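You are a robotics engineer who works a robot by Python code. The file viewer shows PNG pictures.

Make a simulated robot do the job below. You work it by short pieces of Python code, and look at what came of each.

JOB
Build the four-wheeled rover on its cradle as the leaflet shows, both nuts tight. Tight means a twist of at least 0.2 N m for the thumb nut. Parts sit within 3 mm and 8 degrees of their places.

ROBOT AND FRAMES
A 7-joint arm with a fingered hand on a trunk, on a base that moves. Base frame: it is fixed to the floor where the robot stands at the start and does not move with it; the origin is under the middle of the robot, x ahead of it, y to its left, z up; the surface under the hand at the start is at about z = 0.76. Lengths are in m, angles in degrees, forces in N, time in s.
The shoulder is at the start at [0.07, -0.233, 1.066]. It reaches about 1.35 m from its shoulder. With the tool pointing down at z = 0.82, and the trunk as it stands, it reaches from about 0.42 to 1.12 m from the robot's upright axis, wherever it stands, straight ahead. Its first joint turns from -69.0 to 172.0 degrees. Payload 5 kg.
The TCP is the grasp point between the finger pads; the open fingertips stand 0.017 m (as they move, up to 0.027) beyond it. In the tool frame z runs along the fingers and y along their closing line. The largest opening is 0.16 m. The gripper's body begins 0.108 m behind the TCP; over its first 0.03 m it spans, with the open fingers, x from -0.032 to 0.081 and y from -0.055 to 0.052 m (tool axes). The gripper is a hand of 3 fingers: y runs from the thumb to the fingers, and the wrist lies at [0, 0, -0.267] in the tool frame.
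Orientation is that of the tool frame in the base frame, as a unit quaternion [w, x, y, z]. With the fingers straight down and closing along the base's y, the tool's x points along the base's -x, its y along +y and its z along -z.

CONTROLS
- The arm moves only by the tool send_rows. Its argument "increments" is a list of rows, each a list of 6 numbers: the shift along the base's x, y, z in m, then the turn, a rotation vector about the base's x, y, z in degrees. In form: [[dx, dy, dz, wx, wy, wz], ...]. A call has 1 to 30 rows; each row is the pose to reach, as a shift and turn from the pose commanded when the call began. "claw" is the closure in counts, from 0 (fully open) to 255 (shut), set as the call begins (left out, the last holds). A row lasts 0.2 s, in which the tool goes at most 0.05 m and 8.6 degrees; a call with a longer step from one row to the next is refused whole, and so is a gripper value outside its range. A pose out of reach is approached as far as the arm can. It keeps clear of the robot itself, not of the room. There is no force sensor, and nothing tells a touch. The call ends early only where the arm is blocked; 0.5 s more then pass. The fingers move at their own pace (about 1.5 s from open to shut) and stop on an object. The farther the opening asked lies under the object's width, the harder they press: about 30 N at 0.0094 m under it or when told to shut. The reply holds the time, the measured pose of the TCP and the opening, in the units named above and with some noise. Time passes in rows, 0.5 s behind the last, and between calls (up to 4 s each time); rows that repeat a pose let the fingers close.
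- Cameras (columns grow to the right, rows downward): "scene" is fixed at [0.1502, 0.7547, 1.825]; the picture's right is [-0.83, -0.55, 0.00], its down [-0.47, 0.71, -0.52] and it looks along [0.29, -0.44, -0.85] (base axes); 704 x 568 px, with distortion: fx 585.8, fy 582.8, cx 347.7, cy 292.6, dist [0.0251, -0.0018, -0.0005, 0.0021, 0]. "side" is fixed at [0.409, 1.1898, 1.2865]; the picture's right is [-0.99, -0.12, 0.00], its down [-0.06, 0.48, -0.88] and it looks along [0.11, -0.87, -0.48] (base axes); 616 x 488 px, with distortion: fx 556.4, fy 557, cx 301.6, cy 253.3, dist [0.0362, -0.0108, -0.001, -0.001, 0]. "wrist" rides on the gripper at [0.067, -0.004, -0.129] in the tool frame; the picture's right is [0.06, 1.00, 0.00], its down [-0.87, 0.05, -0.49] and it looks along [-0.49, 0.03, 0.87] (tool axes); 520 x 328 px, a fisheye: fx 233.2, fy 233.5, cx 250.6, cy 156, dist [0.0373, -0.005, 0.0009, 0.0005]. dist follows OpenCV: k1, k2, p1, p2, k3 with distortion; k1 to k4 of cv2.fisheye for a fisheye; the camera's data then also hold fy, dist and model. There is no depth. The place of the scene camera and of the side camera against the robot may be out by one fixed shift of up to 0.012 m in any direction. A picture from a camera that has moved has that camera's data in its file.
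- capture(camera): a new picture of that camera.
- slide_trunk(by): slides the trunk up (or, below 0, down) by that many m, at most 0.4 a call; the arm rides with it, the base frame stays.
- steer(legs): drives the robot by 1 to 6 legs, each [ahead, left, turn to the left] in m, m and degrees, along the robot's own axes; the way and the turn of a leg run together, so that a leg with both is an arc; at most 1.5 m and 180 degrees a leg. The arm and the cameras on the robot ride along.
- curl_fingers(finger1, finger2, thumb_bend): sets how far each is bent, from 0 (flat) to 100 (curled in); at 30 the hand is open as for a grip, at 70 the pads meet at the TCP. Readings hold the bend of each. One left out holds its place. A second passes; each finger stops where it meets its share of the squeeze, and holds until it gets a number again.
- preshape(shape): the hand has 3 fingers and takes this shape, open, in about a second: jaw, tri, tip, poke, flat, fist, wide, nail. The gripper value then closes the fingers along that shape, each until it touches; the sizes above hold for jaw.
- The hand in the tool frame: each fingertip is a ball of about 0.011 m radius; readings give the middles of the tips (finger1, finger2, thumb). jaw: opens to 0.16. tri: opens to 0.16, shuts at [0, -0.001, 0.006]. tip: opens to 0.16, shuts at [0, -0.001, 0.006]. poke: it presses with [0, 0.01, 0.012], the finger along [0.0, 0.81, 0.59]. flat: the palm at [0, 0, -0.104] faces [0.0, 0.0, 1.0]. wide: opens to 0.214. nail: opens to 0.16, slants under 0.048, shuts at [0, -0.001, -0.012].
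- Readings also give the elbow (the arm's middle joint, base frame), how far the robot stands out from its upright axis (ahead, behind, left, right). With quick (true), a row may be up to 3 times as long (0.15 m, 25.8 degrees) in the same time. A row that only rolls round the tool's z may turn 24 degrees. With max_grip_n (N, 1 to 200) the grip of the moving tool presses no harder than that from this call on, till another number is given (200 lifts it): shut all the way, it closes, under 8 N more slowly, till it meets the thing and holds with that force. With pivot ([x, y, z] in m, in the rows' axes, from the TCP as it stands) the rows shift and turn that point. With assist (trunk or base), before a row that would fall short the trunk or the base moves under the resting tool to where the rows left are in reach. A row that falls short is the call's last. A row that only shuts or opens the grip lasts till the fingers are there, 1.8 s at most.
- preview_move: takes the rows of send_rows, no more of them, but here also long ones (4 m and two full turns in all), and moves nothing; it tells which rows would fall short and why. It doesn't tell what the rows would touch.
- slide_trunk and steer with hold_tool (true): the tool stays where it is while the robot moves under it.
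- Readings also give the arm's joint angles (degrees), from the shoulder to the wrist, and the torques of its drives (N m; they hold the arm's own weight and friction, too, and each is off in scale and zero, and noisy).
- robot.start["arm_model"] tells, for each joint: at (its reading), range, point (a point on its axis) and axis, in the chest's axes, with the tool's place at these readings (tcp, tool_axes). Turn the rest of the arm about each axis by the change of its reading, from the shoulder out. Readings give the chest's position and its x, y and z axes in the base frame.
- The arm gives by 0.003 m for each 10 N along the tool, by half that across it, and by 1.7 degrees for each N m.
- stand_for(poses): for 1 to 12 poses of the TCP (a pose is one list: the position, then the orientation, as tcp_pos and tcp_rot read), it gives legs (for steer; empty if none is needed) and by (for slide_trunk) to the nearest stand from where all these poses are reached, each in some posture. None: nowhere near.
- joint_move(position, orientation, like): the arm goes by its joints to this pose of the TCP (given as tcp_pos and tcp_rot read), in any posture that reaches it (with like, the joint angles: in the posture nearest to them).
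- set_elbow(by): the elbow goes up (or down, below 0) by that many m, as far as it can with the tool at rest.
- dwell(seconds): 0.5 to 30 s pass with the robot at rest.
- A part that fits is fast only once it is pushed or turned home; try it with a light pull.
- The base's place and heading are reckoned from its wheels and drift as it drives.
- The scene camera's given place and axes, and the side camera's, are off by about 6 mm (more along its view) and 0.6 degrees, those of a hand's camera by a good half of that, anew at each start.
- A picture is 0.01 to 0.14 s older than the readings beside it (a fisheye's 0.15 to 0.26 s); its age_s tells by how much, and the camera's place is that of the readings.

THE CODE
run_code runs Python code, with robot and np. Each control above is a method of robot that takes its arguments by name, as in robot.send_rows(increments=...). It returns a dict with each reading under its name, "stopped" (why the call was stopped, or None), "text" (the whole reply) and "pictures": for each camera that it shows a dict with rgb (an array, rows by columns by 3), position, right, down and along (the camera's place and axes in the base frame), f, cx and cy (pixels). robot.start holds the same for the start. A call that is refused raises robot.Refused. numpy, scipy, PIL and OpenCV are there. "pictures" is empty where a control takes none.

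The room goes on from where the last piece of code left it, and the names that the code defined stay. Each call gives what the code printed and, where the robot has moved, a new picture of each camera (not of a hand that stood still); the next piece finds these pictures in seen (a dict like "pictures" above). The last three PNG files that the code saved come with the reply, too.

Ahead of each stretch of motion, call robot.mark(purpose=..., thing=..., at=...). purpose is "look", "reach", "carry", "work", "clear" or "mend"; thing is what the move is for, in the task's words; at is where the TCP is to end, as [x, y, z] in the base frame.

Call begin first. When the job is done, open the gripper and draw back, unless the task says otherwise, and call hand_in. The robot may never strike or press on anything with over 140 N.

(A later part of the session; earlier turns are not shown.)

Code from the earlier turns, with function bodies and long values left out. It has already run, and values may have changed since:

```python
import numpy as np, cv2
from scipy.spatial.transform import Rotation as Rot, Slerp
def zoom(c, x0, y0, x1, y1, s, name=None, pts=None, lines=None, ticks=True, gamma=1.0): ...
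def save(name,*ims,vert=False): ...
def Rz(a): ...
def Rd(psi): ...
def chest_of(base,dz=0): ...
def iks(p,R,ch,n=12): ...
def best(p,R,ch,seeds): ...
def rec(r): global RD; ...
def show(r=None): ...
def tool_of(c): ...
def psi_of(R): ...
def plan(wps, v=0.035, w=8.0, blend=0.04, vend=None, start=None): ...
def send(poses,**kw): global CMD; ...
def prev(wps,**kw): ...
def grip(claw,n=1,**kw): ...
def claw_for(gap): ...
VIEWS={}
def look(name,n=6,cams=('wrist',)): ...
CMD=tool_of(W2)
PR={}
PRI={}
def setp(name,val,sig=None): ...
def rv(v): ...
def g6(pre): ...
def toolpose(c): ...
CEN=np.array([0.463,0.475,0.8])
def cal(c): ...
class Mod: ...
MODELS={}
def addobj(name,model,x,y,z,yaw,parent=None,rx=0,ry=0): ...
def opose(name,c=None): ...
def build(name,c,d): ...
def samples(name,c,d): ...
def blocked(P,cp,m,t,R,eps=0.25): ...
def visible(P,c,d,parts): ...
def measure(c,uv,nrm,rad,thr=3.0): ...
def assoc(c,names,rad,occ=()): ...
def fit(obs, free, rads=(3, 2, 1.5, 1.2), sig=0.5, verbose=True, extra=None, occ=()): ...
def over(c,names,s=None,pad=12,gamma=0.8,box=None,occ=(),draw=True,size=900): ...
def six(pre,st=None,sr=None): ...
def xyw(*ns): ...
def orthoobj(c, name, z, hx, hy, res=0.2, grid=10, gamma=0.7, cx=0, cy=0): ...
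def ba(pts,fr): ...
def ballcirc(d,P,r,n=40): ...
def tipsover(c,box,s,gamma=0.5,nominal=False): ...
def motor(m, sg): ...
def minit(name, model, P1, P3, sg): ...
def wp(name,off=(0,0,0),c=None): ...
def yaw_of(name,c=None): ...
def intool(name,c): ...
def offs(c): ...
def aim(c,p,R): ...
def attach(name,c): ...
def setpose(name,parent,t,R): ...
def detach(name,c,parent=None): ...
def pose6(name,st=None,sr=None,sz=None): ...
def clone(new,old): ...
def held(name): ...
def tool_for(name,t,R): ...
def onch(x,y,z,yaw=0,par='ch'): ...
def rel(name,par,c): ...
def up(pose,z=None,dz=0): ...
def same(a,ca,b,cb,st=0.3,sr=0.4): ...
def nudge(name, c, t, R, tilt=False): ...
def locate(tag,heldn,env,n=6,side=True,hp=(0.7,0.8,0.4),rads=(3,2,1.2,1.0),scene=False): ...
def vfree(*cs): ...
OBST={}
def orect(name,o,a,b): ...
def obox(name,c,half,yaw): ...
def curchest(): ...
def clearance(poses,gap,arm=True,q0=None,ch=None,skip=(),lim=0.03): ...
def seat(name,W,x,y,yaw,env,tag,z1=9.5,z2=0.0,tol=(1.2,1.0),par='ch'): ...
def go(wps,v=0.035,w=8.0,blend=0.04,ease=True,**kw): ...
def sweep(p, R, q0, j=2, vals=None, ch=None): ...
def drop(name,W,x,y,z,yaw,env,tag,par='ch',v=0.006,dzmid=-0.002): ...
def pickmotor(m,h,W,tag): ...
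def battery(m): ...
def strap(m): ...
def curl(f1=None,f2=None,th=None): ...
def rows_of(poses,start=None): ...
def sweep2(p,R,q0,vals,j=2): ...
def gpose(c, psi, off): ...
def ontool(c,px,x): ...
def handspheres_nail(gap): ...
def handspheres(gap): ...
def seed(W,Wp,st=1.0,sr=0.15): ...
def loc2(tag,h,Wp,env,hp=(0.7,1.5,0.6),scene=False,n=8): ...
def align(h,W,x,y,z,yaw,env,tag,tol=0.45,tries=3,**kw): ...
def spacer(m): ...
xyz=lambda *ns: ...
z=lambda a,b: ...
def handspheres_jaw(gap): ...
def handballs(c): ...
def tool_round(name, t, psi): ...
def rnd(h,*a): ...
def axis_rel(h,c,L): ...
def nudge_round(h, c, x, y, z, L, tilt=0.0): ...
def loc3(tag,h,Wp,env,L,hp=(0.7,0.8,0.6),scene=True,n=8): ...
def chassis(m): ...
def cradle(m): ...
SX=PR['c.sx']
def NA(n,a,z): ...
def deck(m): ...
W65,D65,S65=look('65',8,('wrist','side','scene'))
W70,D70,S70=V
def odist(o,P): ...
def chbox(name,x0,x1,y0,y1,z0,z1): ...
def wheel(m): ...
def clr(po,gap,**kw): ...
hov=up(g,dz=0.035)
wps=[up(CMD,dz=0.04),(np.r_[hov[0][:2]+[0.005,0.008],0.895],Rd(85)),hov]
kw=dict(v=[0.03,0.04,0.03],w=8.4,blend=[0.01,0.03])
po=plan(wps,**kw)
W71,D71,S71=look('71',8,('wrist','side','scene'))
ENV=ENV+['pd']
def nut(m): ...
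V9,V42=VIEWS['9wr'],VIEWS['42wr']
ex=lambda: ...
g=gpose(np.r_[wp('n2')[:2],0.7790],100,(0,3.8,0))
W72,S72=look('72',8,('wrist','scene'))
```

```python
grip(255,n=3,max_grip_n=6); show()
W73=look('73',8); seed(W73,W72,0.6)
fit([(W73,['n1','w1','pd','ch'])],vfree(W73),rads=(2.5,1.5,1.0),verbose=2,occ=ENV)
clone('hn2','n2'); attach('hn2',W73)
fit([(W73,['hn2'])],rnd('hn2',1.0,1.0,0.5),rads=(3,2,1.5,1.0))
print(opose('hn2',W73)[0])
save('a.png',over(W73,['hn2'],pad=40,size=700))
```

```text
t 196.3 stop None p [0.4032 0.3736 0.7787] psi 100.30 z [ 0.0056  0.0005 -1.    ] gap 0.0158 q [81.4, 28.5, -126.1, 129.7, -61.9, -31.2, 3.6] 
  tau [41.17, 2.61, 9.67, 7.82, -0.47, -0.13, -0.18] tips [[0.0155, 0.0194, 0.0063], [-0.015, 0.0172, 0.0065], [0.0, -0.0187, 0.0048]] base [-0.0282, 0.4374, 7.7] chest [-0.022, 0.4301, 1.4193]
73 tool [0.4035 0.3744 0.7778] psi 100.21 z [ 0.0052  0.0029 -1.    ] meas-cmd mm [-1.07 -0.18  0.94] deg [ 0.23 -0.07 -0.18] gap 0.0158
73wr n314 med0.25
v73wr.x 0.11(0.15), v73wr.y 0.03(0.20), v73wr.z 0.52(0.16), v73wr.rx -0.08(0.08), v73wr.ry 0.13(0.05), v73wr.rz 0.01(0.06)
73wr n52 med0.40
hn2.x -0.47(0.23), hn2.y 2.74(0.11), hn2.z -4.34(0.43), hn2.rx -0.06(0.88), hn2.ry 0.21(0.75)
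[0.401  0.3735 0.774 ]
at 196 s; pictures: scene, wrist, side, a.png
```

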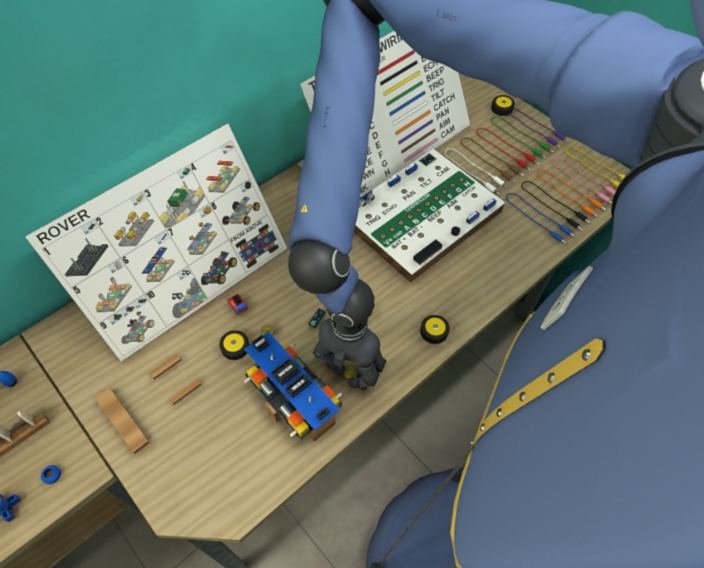

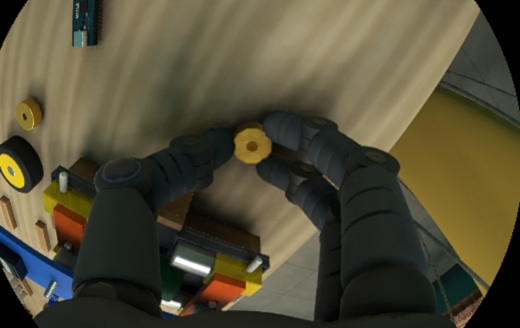

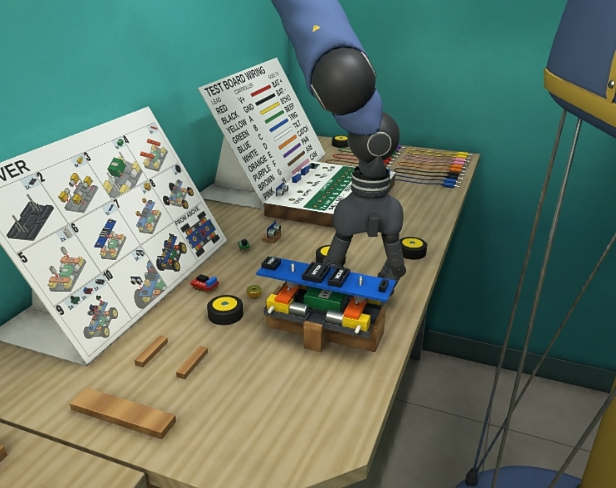

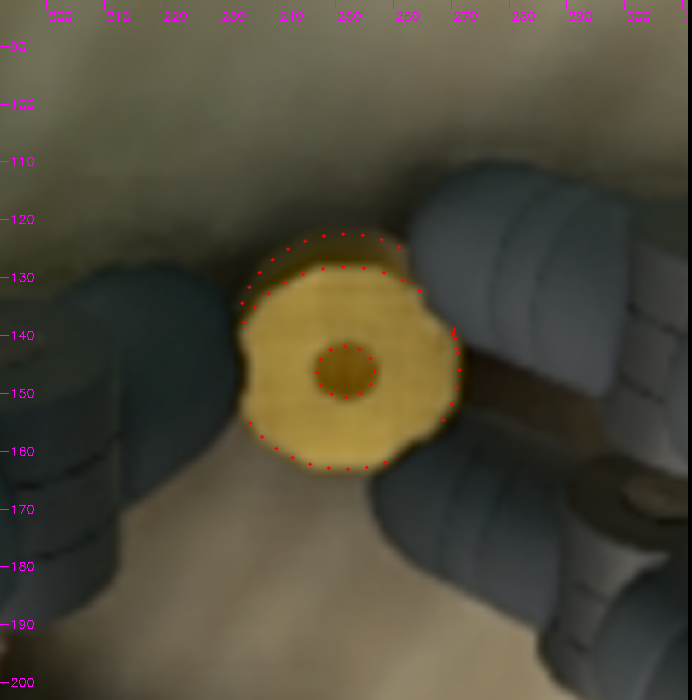

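```python
NH=13.7
p,R=gpose(onch(-SX,0,70+NH)[0],255,(PR['hn2.x'],PR['hn2.y'],PR['hn2.z'])); tg=(p-np.array([-0.0007,0.0003,0.002]),R)
wps=[up(CMD,dz=0.015),(CMD[0]+[0,0.005,0.07],Rd(125)),(np.r_[CMD[0][:2]+[0.002,0.035],0.90],Rd(170)),(tg[0]+[0,-0.003,0.01],Rd(245)),tg]
kw=dict(v=[0.008,0.03,0.04,0.04,0.01],w=8.4,blend=[0,0.03,0.03,0.006])
po=plan(wps,**kw); clr(po,0.016,skip=('n2',))
print(prev(wps,**kw))
robot.mark(purpose='carry',thing='first thumb nut',at=[float(x) for x in tg[0]-[0,0,0.006]])
send(po); show()
OBST.pop('n2')
V=loc3('74','hn2',W70,ENV,NH,hp=(0.5,1.0,0.5)); W=V[0]
save('a.png',over(W,['hn2','pd','ch'],occ=ENV,size=800),over(V[1],['hn2'],occ=ENV,size=600,pad=25))
```

```text
{'chassis': (28.2, 0, 30), 'cradY': (26.6, 0, 28), 'deck': (15.3, 23, 0), 'skM': (27.3, 16, 0), 'skC': (8.4, 23, 0), 'skS': (8.9, 23, 24), 'stud1': (13.1, 23, 24)} rows 24 ik err 0.0000 margin (7.6, 9, array([  89.,   26., -119.,  136.,  -70.,  -21.,  -49.])) q end [  92.   16. -119.  131.  -67.  -17. -135.]
every row is in reach
fingertips at the last pose, as now bent (base frame): [[0.428, 0.495, 0.885], [0.418, 0.467, 0.885], [0.387, 0.491, 0.887]]
t 201.4 stop None p [0.4059 0.4865 0.892 ] psi -105.20 z [-0.0036  0.0048 -1.    ] gap 0.0158 q [94.4, 14.0, -122.1, 132.0, -63.2, -17.0, -134.0] 
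  tau [44.83, 1.48, 11.5, 4.11, -0.17, -0.24, -0.23] tips [[0.0155, 0.0194, 0.0063], [-0.015, 0.0172, 0.0065], [0.0, -0.0187, 0.0048]] base [-0.0282, 0.4374, 7.7] chest [-0.0218, 0.4304, 1.4233]
74 tool [0.4057 0.4851 0.8916] psi -105.31 z [-0.0004  0.0019 -1.    ] meas-cmd mm [-2.02 -1.2   1.93] deg [ 0.11  0.03 -0.31] gap 0.0158
74wr n773 med0.33 | 74si n54 med0.32 | 74sc n26 med0.24
v74wr.x 2.60(0.11), v74wr.y -0.10(0.11), v74wr.z -0.29(0.17), v74wr.rx 0.05(0.08), v74wr.ry 0.10(0.08), v74wr.rz -0.08(0.04), hn2.x -0.88(0.17), hn2.y 2.67(0.11), hn2.z -4.45(0.29), hn2.rx -0.15(0.85), hn2.ry 0.40(0.69)
axis (array([-52.25,  -0.81,  83.22]), array([-52.33,  -0.69,  69.52])) offs [ 0.58 -1.3   1.63]
at 201 s; pictures: scene, wrist, side, a.png
```

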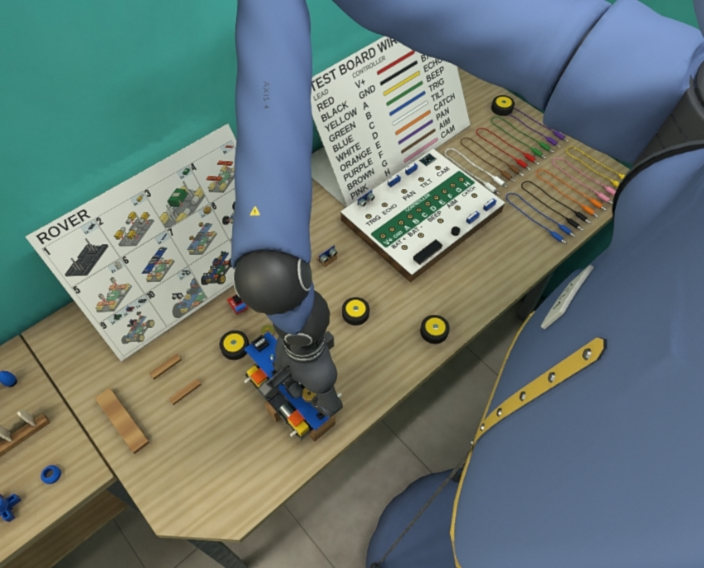

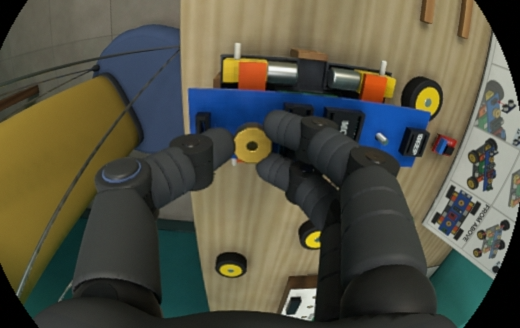

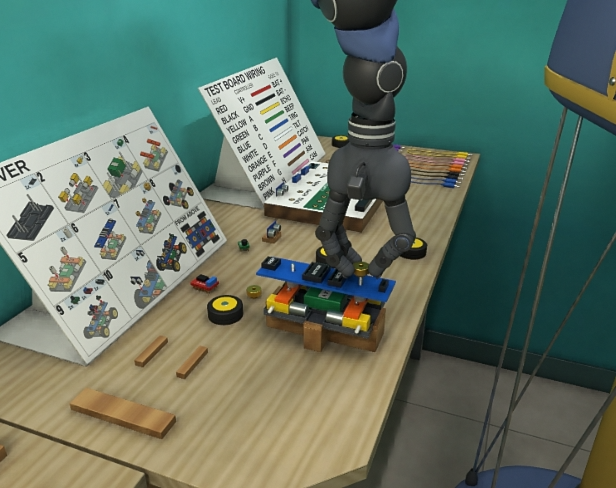

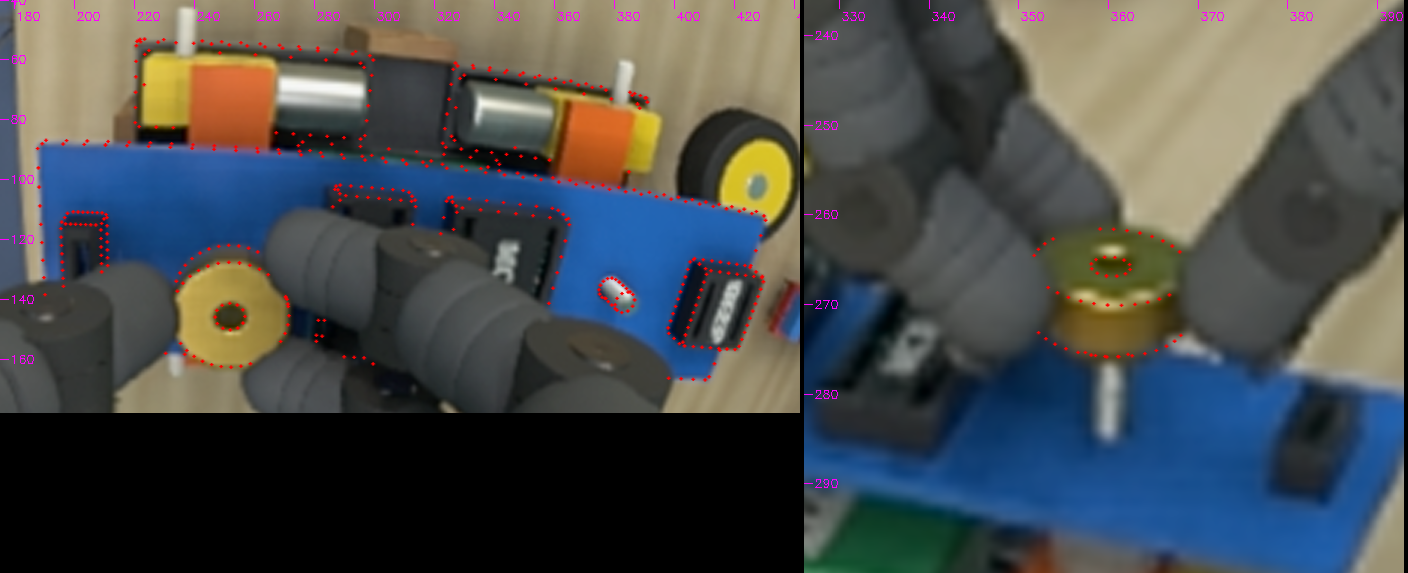

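```python
go([nudge_round('hn2',W,-SX,0,66.2,NH)],v=0.005)
V=loc3('75','hn2',W,ENV,NH,hp=(0.4,0.7,0.4)); W=V[0]
save('a.png',over(W,['hn2','pd','ch'],occ=ENV,size=800),over(V[1],['hn2'],occ=ENV,size=600,pad=25))
rows=[]
for n,c in VIEWS.items():
    if n.endswith('wr') and 'v'+n+'.x' in PR and 'cmd' in c.get('rd',{}):
        p,R=toolpose(c)
        if np.hypot(*(p-CEN)[:2])<0.13 and abs(PR['v'+n+'.x'])>0:
            o,dR=offs(c); rows.append((n,psi_of(R),*(o*1e3),*np.degrees(Rot.from_matrix(dR).as_rotvec()),c['rd']['joint angles'][6],c['rd']['joint angles'][4],p[0],p[1],p[2]))
for r in sorted(rows,key=lambda r:r[8]): print(r[0],np.round(r[1:],2))
```

```text
75 tool [0.4052 0.4874 0.8886] psi -105.44 z [-0.0015  0.004  -1.    ] meas-cmd mm [-1.23  0.05  2.22] deg [ 0.23  0.09 -0.44] gap 0.0158
75wr n768 med0.33 | 75si n53 med0.38 | 75sc n24 med0.38
v75wr.x 1.68(0.10), v75wr.y -1.18(0.10), v75wr.z -0.31(0.16), v75wr.rx -0.05(0.08), v75wr.ry 0.06(0.08), v75wr.rz 0.03(0.04), hn2.x -0.91(0.16), hn2.y 2.66(0.11), hn2.z -4.47(0.27), hn2.rx -0.20(0.65), hn2.ry 0.34(0.56)
axis (array([-53.94,   0.03,  80.15]), array([-54.03,   0.15,  66.45])) offs [ 0.44 -1.13  1.91]
20wr [-102.72   -1.87   -0.31    2.27    0.06   -0.28   -0.33 -154.2   -53.8     0.5     0.43    0.83]
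19wr [-103.52   -2.03   -0.33    1.95   -0.2     0.19   -0.3  -152.6   -54.4     0.5     0.43    0.84]
24wr [-104.52   -1.35   -0.15    1.47    0.15    0.16   -0.23 -150.1   -54.      0.52    0.5     0.83]
23wr [-104.58   -1.99   -0.55    1.05    0.14    0.06   -0.07 -149.6   -54.3     0.52    0.49    0.84]
25wr [-104.55   -1.     -0.13    0.83    0.1    -0.02   -0.26 -146.7   -56.8     0.52    0.5     0.91]
26wr [-104.51   -1.41    0.22    1.27    0.03    0.04   -0.22 -146.7   -56.8     0.52    0.5     0.91]
74wr [-105.39    0.58   -1.3     1.63    0.16    0.12   -0.39 -134.    -63.2     0.41    0.48    0.89]
75wr [-105.41    0.44   -1.13    1.91    0.18    0.15   -0.41 -134.    -63.2     0.41    0.49    0.89]
58wr [117.73  -1.07  -0.21   1.53   0.    -0.04  -0.28  -1.4  -66.7    0.41   0.49   0.85]
57wr [117.69  -0.95  -0.12   3.1   -0.03   0.12  -0.31   0.3  -67.4    0.41   0.49   0.88]
56wr [117.72  -0.4   -0.79   3.03  -0.01   0.05  -0.28   1.3  -68.2    0.41   0.49   0.89]
55wr [117.75  -0.71  -0.27   2.55  -0.03   0.01  -0.26   1.4  -68.2    0.41   0.49   0.89]
54wr [117.67  -0.8    0.99   1.91   0.19   0.16  -0.33   2.3  -68.8    0.42   0.49   0.9 ]
73wr [100.21  -0.97  -0.16   1.47   0.15   0.06  -0.17   3.6  -61.9    0.4    0.37   0.78]
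72wr [100.15  -1.25   0.3    2.07   0.05  -0.1   -0.24   3.9  -62.     0.4    0.37   0.78]
71wr [ 99.62  -1.43   0.39   2.14   0.06   0.23  -0.38   7.8  -63.8    0.4    0.38   0.82]
42wr [ 74.6   -2.09   0.77   1.63  -0.12  -0.09  -0.24  25.7  -59.8    0.51   0.44   0.83]
41wr [ 74.52  -1.62   0.56   1.7   -0.01  -0.05   0.01  25.8  -60.6    0.51   0.44   0.84]
39wr [ 75.04  -1.51  -0.     0.99   0.09  -0.12   0.1   27.2  -61.7    0.51   0.44   0.87]
40wr [ 74.92  -1.47   0.57   1.71   0.05  -0.14   0.16  27.2  -61.5    0.51   0.44   0.86]
38wr [ 74.54  -1.71  -0.05   1.49   0.02  -0.27  -0.1   27.6  -61.7    0.51   0.44   0.87]
37wr [ 74.96  -2.58   1.29   1.76   0.09  -0.08   0.23  30.   -62.3    0.51   0.44   0.88]
16wr [ 77.09  -2.75   1.71   3.46  -0.11   0.08   0.    37.5  -66.8    0.43   0.52   0.83]
14awr [ 76.61  -3.03   1.33   1.09   0.25   0.14  -0.26  38.4  -66.7    0.42   0.52   0.83]
15wr [ 76.61  -3.02   1.34   1.02   0.25   0.12  -0.27  38.4  -66.7    0.42   0.52   0.83]
9wr [ 76.04  -3.02   1.07   4.71  -0.03   0.12  -0.06  39.1  -58.6    0.41   0.45   0.83]
13wr [ 76.1   -2.42   2.99   3.42   0.14   0.12   0.04  39.8  -67.2    0.42   0.52   0.84]
49wr [ 75.19  -0.69   0.32   2.43  -0.13  -0.05  -0.01  40.3  -68.5    0.41   0.49   0.83]
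8wr [ 75.63  -2.8    1.13   1.38  -0.15   0.03  -0.24  40.6  -59.     0.41   0.45   0.83]
7wr [ 75.06  -1.95   1.11   1.05  -0.13  -0.07  -0.09  41.9  -59.8    0.4    0.45   0.84]
48wr [ 74.74  -0.32   1.17   1.34   0.16   0.22  -0.16  42.9  -69.3    0.41   0.49   0.86]
3wr [ 69.88  -0.     1.45  -0.1    0.1    0.15  -0.12  43.1  -60.5    0.47   0.48   0.91]
46wr [ 75.27  -0.41   0.55   0.67   0.12   0.23   0.31  43.1  -69.6    0.41   0.49   0.87]
47awr [ 74.68  -0.19   0.31   2.15   0.11   0.21   0.04  43.5  -69.6    0.41   0.49   0.87]
10wr [ 76.16  -1.45   0.7    0.92   0.06   0.     0.06  44.5  -61.5    0.41   0.45   0.9 ]
50wr [ 75.11  -1.32   0.64  -0.29   0.08  -0.17  -0.09  45.2  -70.6    0.41   0.49   0.89]
64wr [  0.69  -0.6    0.22   1.91  -0.07   0.08   0.24 104.   -66.9    0.51   0.45   0.86]
63wr [  0.75  -0.45   0.6    1.9   -0.21   0.12   0.31 106.2  -68.8    0.51   0.45   0.89]
62wr [  0.76  -0.07   0.73   1.07  -0.13   0.07   0.32 106.5  -68.9    0.51   0.46   0.9 ]
70wr [-15.27  -0.17   0.69   3.61  -0.13   0.04  -0.23 124.5  -69.     0.46   0.47   0.86]
69wr [-14.79  -0.27   0.63   2.87  -0.19  -0.01   0.16 125.3  -69.6    0.46   0.47   0.88]
68wr [-14.72   0.09   0.39   1.71  -0.31  -0.01   0.08 125.9  -70.3    0.46   0.47   0.89]
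31wr [-32.96  -1.23   0.43   2.58   0.02   0.02  -0.1  140.   -66.6    0.47   0.47   0.83]
30wr [-32.61  -0.4    0.15   0.71   0.1   -0.16  -0.12 140.4  -67.1    0.47   0.47   0.84]
32wr [-33.07  -0.56   0.72   0.97   0.08  -0.12  -0.2  145.   -70.2    0.47   0.47   0.91]
at 202 s; pictures: scene, wrist, side, a.png
```

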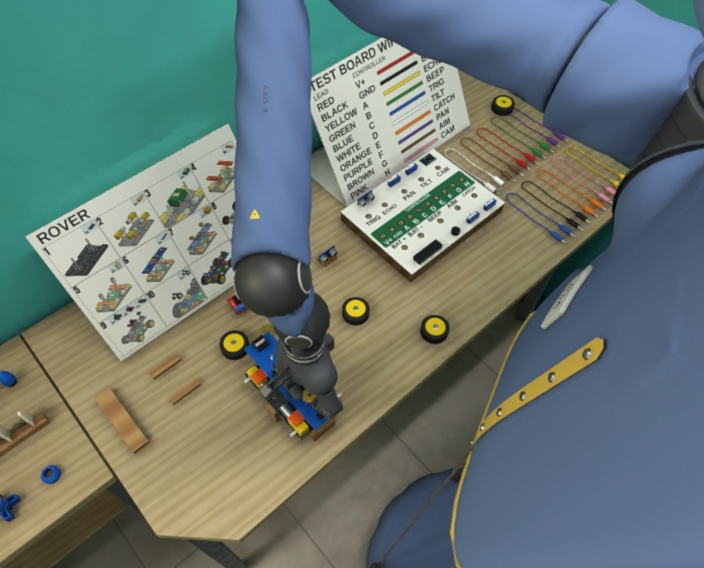

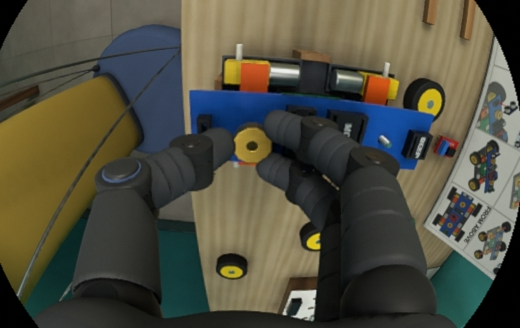

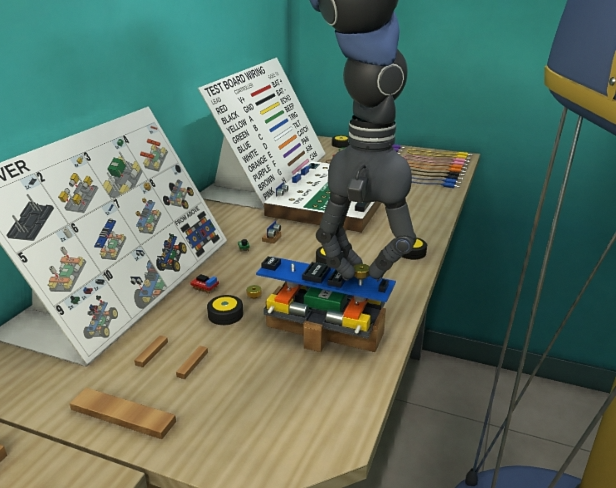

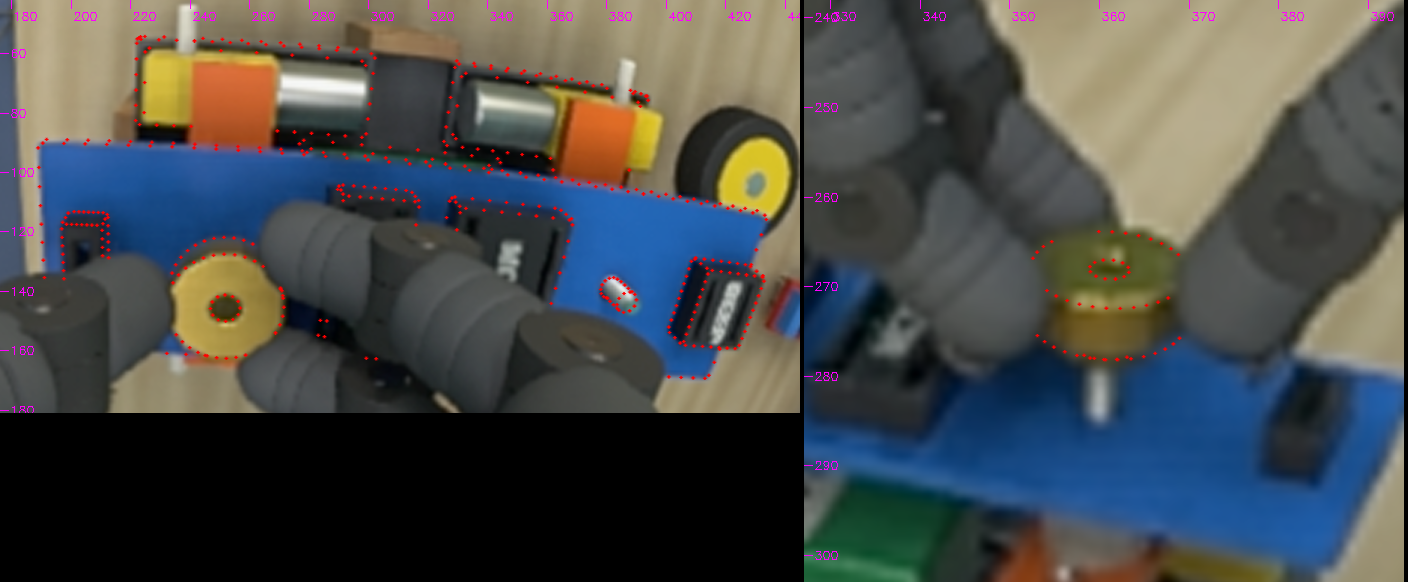

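```python
def taus(n=8):
    T=[]
    for i in range(n):
        r=robot.capture(camera='side')
        if 'joint torques' in r: T.append(r['joint torques'])
    return np.array(T)
T0=taus(); print(T0.mean(0),T0.std(0)) if len(T0) else print('none')
go([nudge_round('hn2',W,-SX,0,62.8,NH)],v=0.003)
V=loc3('76','hn2',W,ENV,NH,hp=(0.4,0.7,0.6)); W=V[0]
T1=taus(); print(T1.mean(0),T1.std(0)) if len(T1) else print('none')
save('a.png',over(W,['hn2'],occ=ENV,size=600,pad=25),over(V[1],['hn2'],occ=ENV,size=600,pad=25))
```

```text
none
76 tool [0.4059 0.4859 0.8837] psi -105.31 z [-0.0004  0.0035 -1.    ] meas-cmd mm [-0.7  -1.24  0.99] deg [ 0.2   0.02 -0.31] gap 0.0158
76wr n762 med0.35 | 76si n51 med0.27 | 76sc n21 med0.40
v76wr.x 0.62(0.10), v76wr.y 0.44(0.10), v76wr.z 0.27(0.16), v76wr.rx -0.01(0.08), v76wr.ry 0.09(0.08), v76wr.rz -0.07(0.04), hn2.x -0.99(0.18), hn2.y 2.69(0.11), hn2.z -3.87(0.30), hn2.rx -0.29(0.65), hn2.ry 0.05(0.56)
axis (array([-54.29,   0.15,  76.45]), array([-54.4 ,   0.2 ,  62.75])) offs [-0.08 -0.8   1.26]
none
at 203 s; pictures: scene, wrist, side, a.png
```

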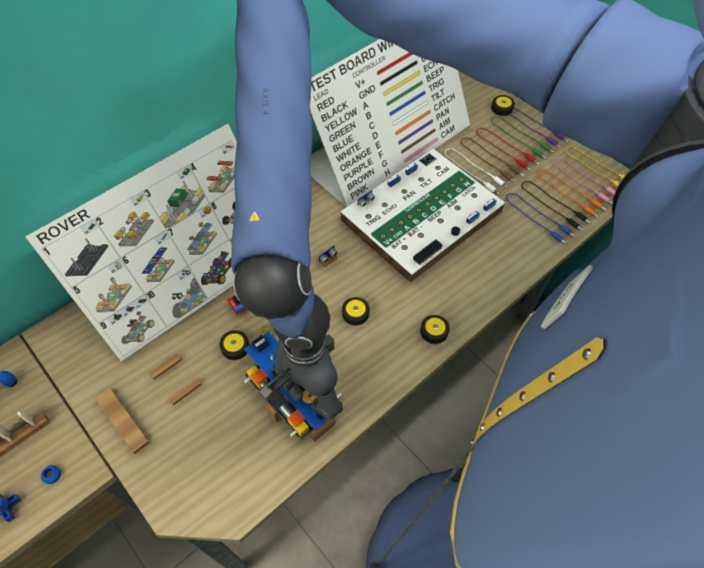

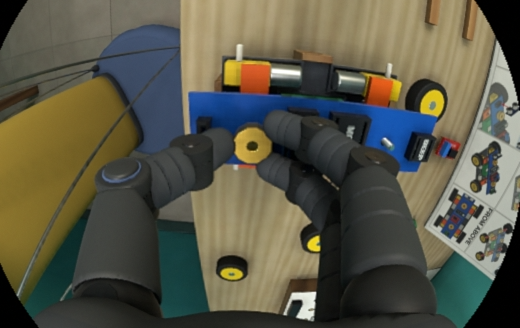

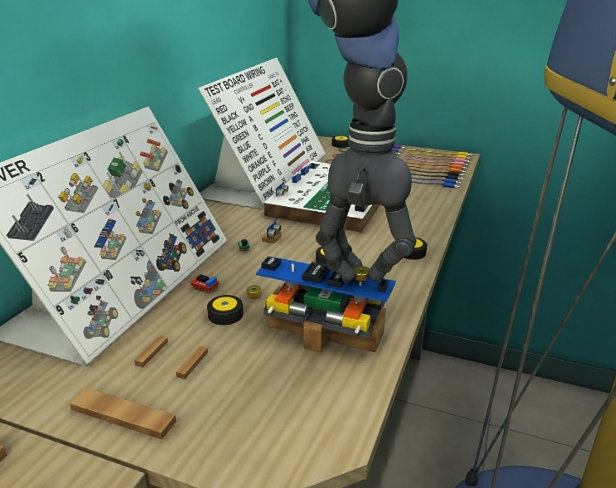

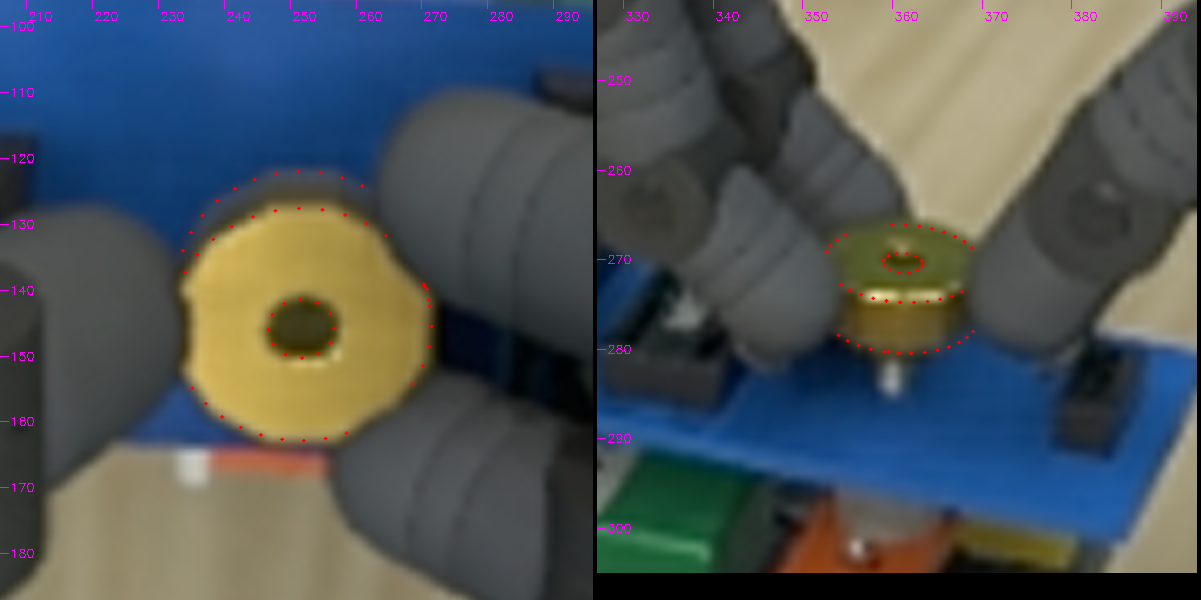

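```python
W76=W
go([nudge_round('hn2',W,-SX,0,60.2,NH)],v=0.002); show()
V=loc3('77','hn2',W,ENV,NH,hp=(0.4,0.7,0.8)); W=V[0]
save('a.png',over(W,['hn2'],occ=ENV,size=600,pad=25),over(V[1],['hn2'],occ=ENV,size=600,pad=25))
print(W76['rd']['joint torques'],VIEWS['75wr']['rd']['joint torques'])
```

```text
t 204.3 stop None p [0.4062 0.4865 0.8826] psi -105.20 z [-0.0036  0.0048 -1.    ] gap 0.0158 q [93.5, 13.9, -122.5, 131.4, -63.0, -17.8, -134.5] 
  tau [45.26, 1.94, 12.01, 3.46, -0.15, -0.23, -0.21] tips [[0.0155, 0.0194, 0.0063], [-0.015, 0.0172, 0.0065], [0.0, -0.0187, 0.0048]] base [-0.0282, 0.4374, 7.7] chest [-0.0217, 0.4304, 1.4233]
77 tool [0.4066 0.4846 0.8822] psi -105.40 z [ 0.0005  0.0028 -1.    ] meas-cmd mm [-0.49 -2.18  2.08] deg [ 0.16 -0.03 -0.4 ] gap 0.0158
77wr n763 med0.33 | 77si n52 med0.36 | 77sc n22 med0.32
v77wr.x 0.57(0.09), v77wr.y 1.18(0.10), v77wr.z -0.98(0.16), v77wr.rx 0.03(0.08), v77wr.ry 0.13(0.08), v77wr.rz 0.02(0.04), hn2.x -1.23(0.18), hn2.y 2.61(0.11), hn2.z -3.67(0.32), hn2.rx -0.38(0.65), hn2.ry 0.03(0.56)
axis (array([-53.6 ,   0.04,  73.95]), array([-53.72,   0.08,  60.25])) offs [ 0.08 -1.01  1.11]
[45.39, 1.87, 12.34, 3.82, 0.1, -0.14, -0.3] [45.55, 1.36, 11.96, 3.78, -0.3, -0.31, -0.21]
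at 204 s; pictures: scene, wrist, side, a.png
```

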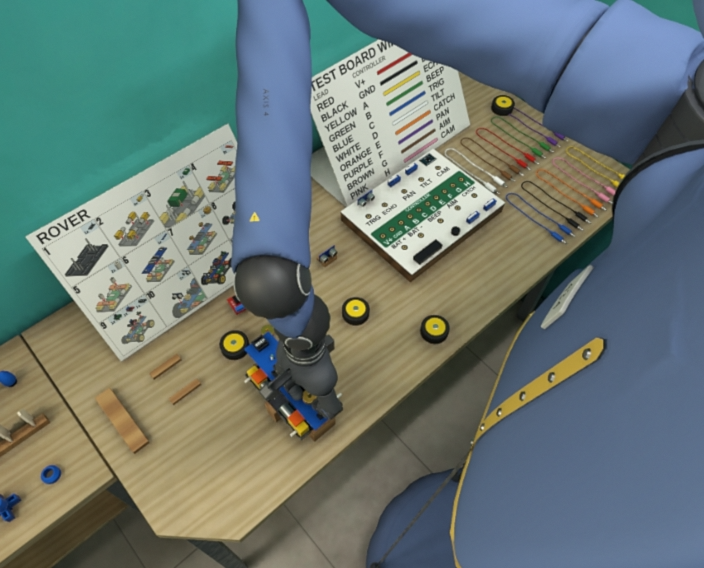

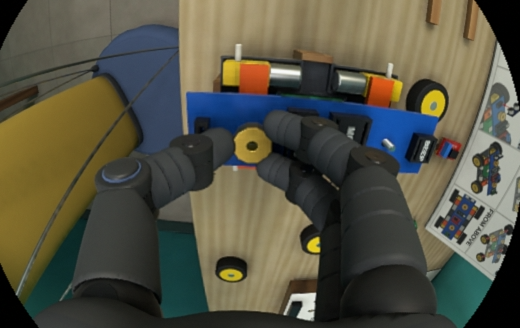

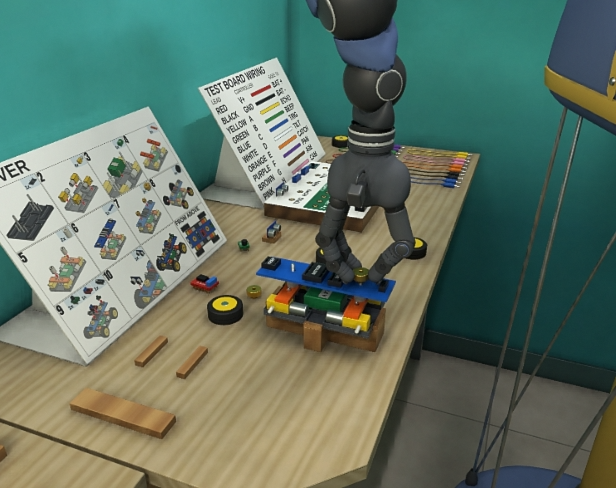

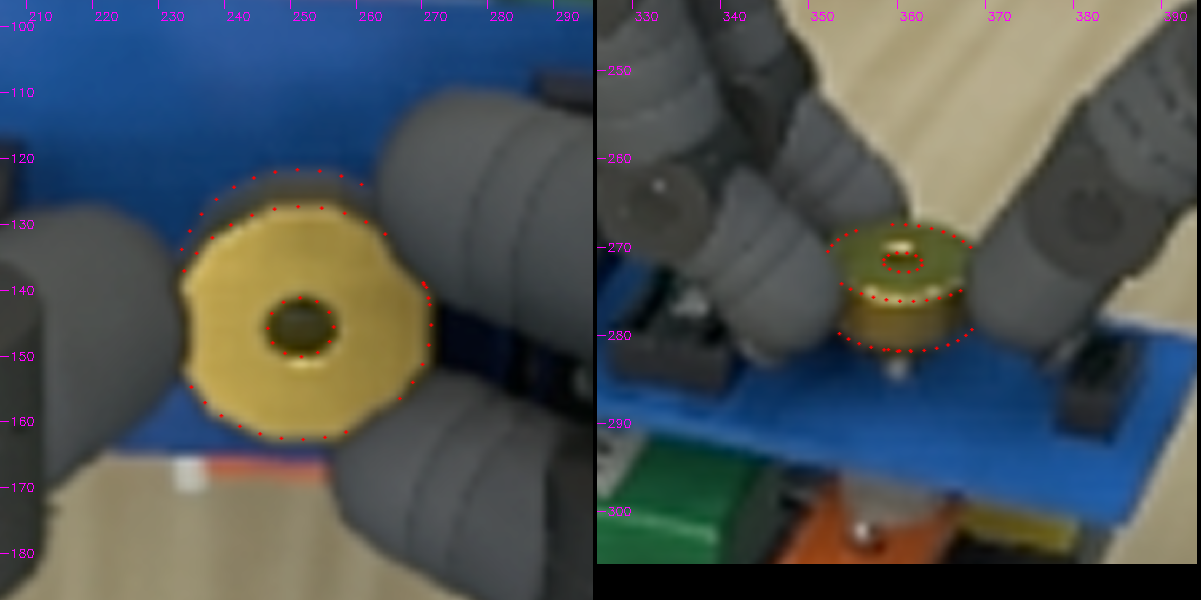

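```python
W77=W
robot.mark(purpose='work',thing='first thumb nut',at=[float(x) for x in CMD[0]+[0,0,0.003]])
send([CMD,CMD,up(CMD,dz=0.002),up(CMD,dz=0.0035)],claw=claw_for(0.0215)); show()
V=look('78',8,('wrist','side','scene')); W=V[0]; seed(W,W77)
fit([(W,ENV)],vfree(W),rads=(2,1.2),verbose=False)
addobj('pn1','nut',-SX,0,71,0,'ch')
fit([(W,ENV+['pn1'])]+[(c,['pn1']) for c in V[1:]],vfree(W)+rnd('pn1',0.5,1.5,4),rads=(3,2,1.2,1.0),verbose=2,occ=ENV)
print(intool('pn1',W)[0], (toolpose(W)[0][2]-PR['ch.z']*1e-3)*1e3)
save('a.png',over(W,['pn1'],occ=ENV,size=600,pad=25),over(V[1],['pn1'],occ=ENV,size=600,pad=25))
```

```text
t 206.0 stop None p [0.4049 0.4846 0.8855] psi -105.20 z [-0.0036  0.0048 -1.    ] gap 0.0204 q [93.7, 13.9, -122.4, 131.6, -63.1, -17.6, -134.3] 
  tau [44.24, 1.52, 11.81, 3.86, -0.18, -0.11, -0.24] tips [[0.0155, 0.0204, 0.0066], [-0.0155, 0.0199, 0.0071], [-0.0002, -0.0214, 0.0048]] base [-0.0282, 0.4374, 7.7] chest [-0.0217, 0.4303, 1.4233]
78 tool [0.406  0.4859 0.8851] psi -105.42 z [-0.0022  0.0045 -1.    ] meas-cmd mm [-1.07 -0.85  1.51] deg [ 0.26  0.13 -0.43] gap 0.0204
78wr n776 med0.32 | 78si n67 med0.29 | 78sc n29 med0.21
v78wr.x 1.12(0.10), v78wr.y -0.33(0.10), v78wr.z -0.77(0.16), v78wr.rx -0.10(0.08), v78wr.ry 0.10(0.08), v78wr.rz -0.02(0.04), pn1.x -53.66(0.12), pn1.y -0.19(0.19), pn1.z 71.87(0.29), pn1.rx 0.05(0.77), pn1.ry -0.30(1.02)
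[-1.1774  2.5559 -8.8626] 80.7458622065037
at 206 s; pictures: scene, wrist, side, a.png
```

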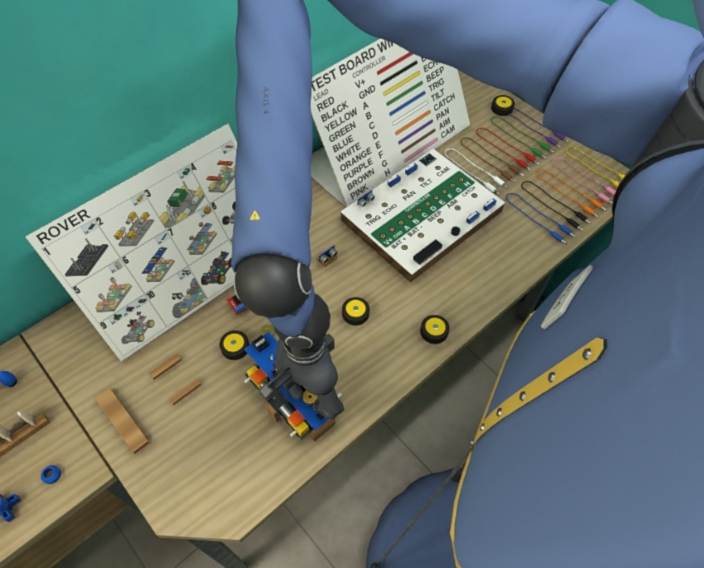

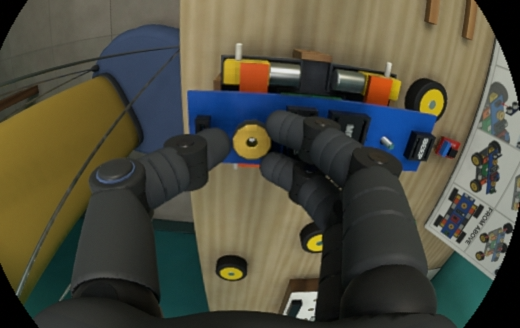

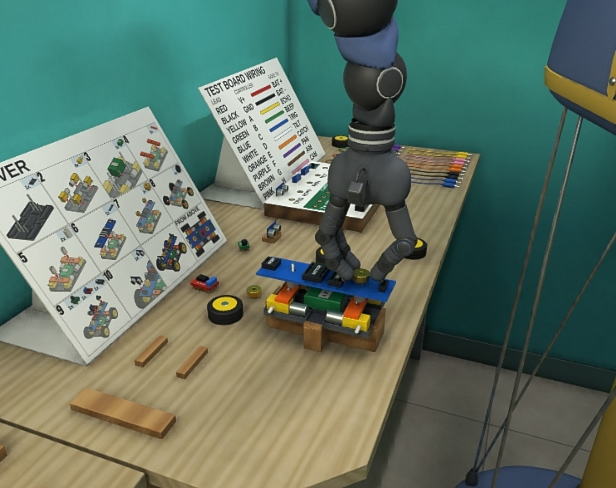

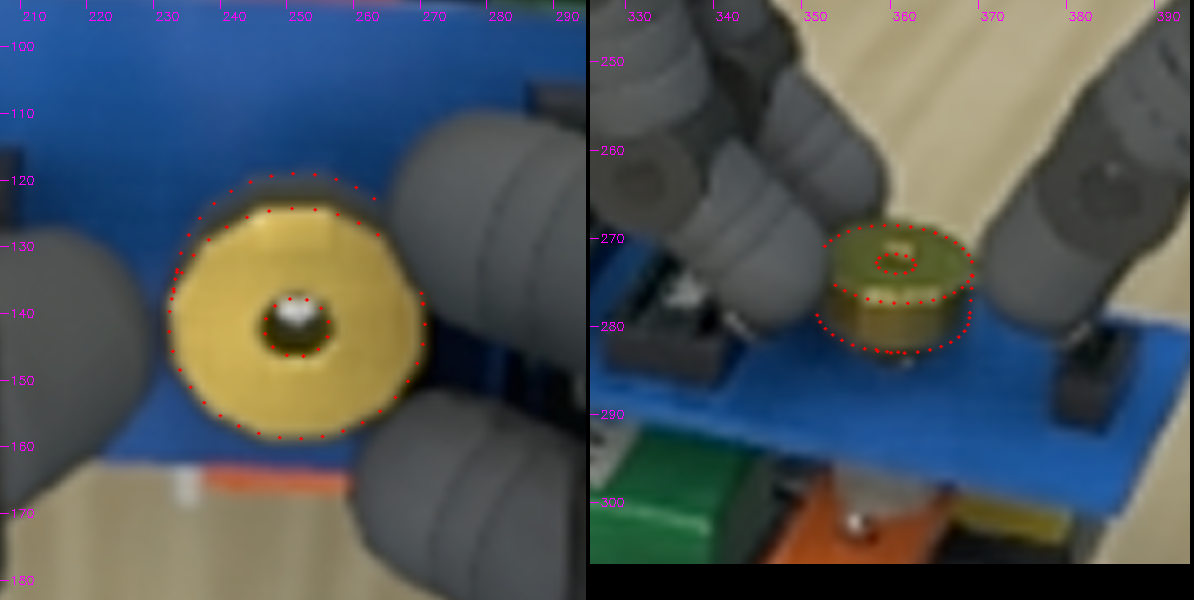

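```python
W78=W
NC=np.array([-0.5,3.35,0])      # the nut's axis from the commanded TCP, down frame, mm
def stroke(axis,z,psi0,psi1,z1=None,step=22.,lead=(),**kw):
    # rolls about the upright line through axis (commanded frame)
    d=abs(psi1-psi0); n=int(np.ceil(d/step))+1; w=np.ones(n); w[0]=w[-1]=0.5
    if n==1: w[0]=1
    f=np.cumsum(w)/w.sum(); z1=z if z1 is None else z1
    po=list(lead)+[gpose(np.r_[axis[:2],z+(z1-z)*s],psi0+(psi1-psi0)*s,NC) for s in f]
    try: return send(po,**kw)
    except robot.Refused as e:
        print('refused:',str(e)[:200]); return send(po,quick=True,**kw)
AX1=CMD[0]+Rz(255)@(np.array([-1.0+0.45,2.65+0.7,0])*1e-3); print(AX1,onch(-SX,0,0)[0],CMD[0][2])
Z1=CMD[0][2]
stroke(AX1,Z1,255,-45,lead=[CMD]*3,claw=255,max_grip_n=4); show()
def nutlook(tag,name,Wp,sx):
    V=look(tag,8,('wrist','side','scene')); W=V[0]; seed(W,Wp,1.5)
    fit([(W,ENV)],vfree(W),rads=(3,2,1.2),verbose=False,occ=[name])
    fit([(W,ENV+[name])]+[(c,[name]) for c in V[1:]],vfree(W)+rnd(name,0.7,1.0,3),rads=(3,2,1.2,1.0),verbose=2,occ=ENV)
    print('in tool',np.round(intool(name,W)[0],2),'TCP over chassis %.2f'%((toolpose(W)[0][2]-PR['ch.z']*1e-3)*1e3),'offs',np.round(offs(W)[0]*1e3,2))
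    save('a.png',over(W,[name],occ=ENV,size=600,pad=25),over(V[1],[name],occ=ENV,size=600,pad=25)); return V
V=nutlook('79','pn1',W78,-SX); W=V[0]
```

```text
[0.4105 0.4865 0.8836] [0.4098 0.4863 0.8036] 0.8836255278070876
t 210.6 stop None p [0.4058 0.485  0.887 ] psi -45.18 z [ 0.0018 -0.0008 -1.    ] gap 0.0127 q [88.0, 17.3, -114.8, 131.8, -72.1, -18.5, 165.2] 
  tau [42.72, 1.37, 10.88, 4.01, 0.03, 0.27, -0.26] tips [[0.0147, 0.017, 0.0063], [-0.0149, 0.016, 0.006], [-0.0004, -0.0186, 0.0052]] base [-0.0282, 0.4374, 7.7] chest [-0.0229, 0.4311, 1.4178]
79 tool [0.4084 0.4825 0.8858] psi -45.21 z [ 0.0052  0.0005 -1.    ] meas-cmd mm [ 0.   -1.28  2.22] deg [ 0.03 -0.3  -0.21] gap 0.0127
79wr n369 med0.35 | 79si n27 med0.52 | 79sc n0 med0.00
v79wr.x -1.10(0.09), v79wr.y 1.42(0.12), v79wr.z -0.08(0.23), v79wr.rx -0.09(0.10), v79wr.ry -0.05(0.09), v79wr.rz -0.10(0.06), pn1.x -54.18(0.27), pn1.y -0.72(0.22), pn1.z 70.49(0.60), pn1.rx -0.26(0.92), pn1.ry -0.60(0.82)
in tool [ -0.03   2.6  -11.67] TCP over chassis 82.15 offs [-1.1   0.14  2.13]
at 211 s; pictures: scene, wrist, side, a.png
```

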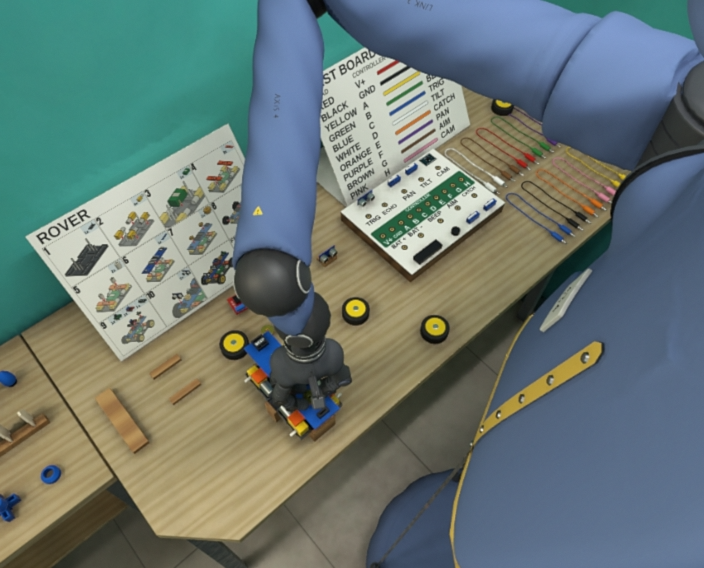

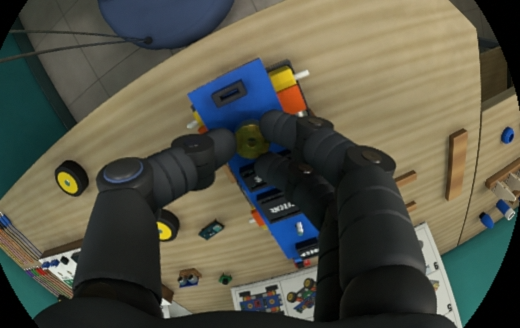

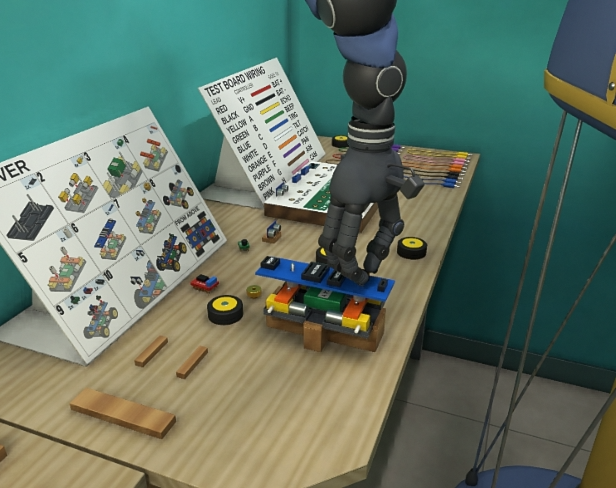

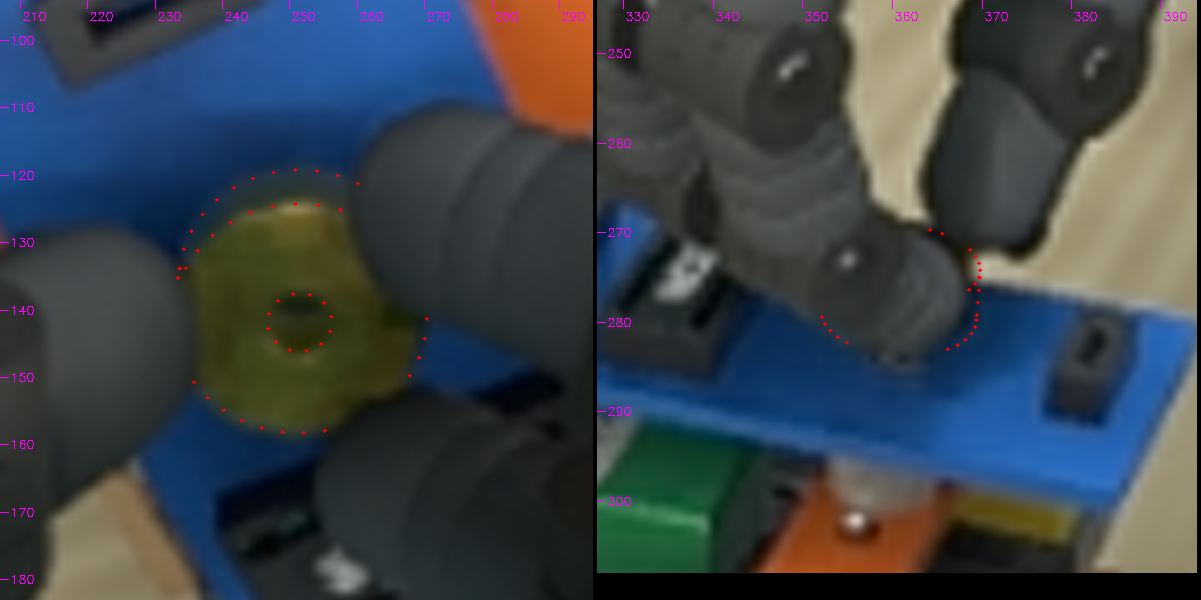

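```python
W79,D79,S79=V
bak=dict(PR)
RV=['ch','pA','pB','pC','pD','pbat','ps1','ps2','pd']
for k in pose6('ch'): PRI[k]=(PR[k],2)
fit([(D79,RV),(S79,RV),(W79,RV+['cr'])],pose6('ch')+vfree(W79),rads=(2.5,1.5,1.0),verbose=2,occ=ENV+['pn1'])
print({k:round(bak[k],2) for k in pose6('ch')})
PR.update({k:bak[k] for k in pose6('ch')})
D78=VIEWS['78si']
fit([(D78,RV),(VIEWS['78sc'],RV),(W78,RV+['cr'])],pose6('ch')+vfree(W78),rads=(2.5,1.5,1.0),verbose=2,occ=ENV+['pn1'])
PR.update(bak)
a=zoom(D78,250,250,400,360,6); b=zoom(D79,250,250,400,360,6)
save('a.png',a,b); save('b.png',np.clip(128+2*(b.astype(int)-a),0,255).astype(np.uint8))
```

```text
79si n876 med0.32 | 79sc n530 med0.31 | 79wr n321 med0.32
ch.x 462.60(0.10), ch.y 472.80(0.17), ch.z 803.66(0.16), ch.yaw -14.46(0.08), ch.rx 0.56(0.14), ch.ry -0.10(0.09), v79wr.x -0.39(0.13), v79wr.y 1.15(0.21), v79wr.z -0.10(0.28), v79wr.rx -0.11(0.11), v79wr.ry -0.03(0.09), v79wr.rz -0.07(0.08)
{'ch.x': 461.81, 'ch.y': 472.62, 'ch.z': 803.61, 'ch.yaw': -14.74, 'ch.rx': 0.0, 'ch.ry': 0.0}
78si n878 med0.25 | 78sc n456 med0.28 | 78wr n719 med0.31
ch.x 461.78(0.10), ch.y 472.97(0.13), ch.z 803.56(0.14), ch.yaw -14.65(0.08), ch.rx 0.25(0.13), ch.ry -0.18(0.09), v78wr.x 0.92(0.13), v78wr.y -0.34(0.18), v78wr.z -0.84(0.21), v78wr.rx -0.01(0.10), v78wr.ry 0.02(0.09), v78wr.rz 0.05(0.07)
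at 211 s; pictures: a.png, b.png
```

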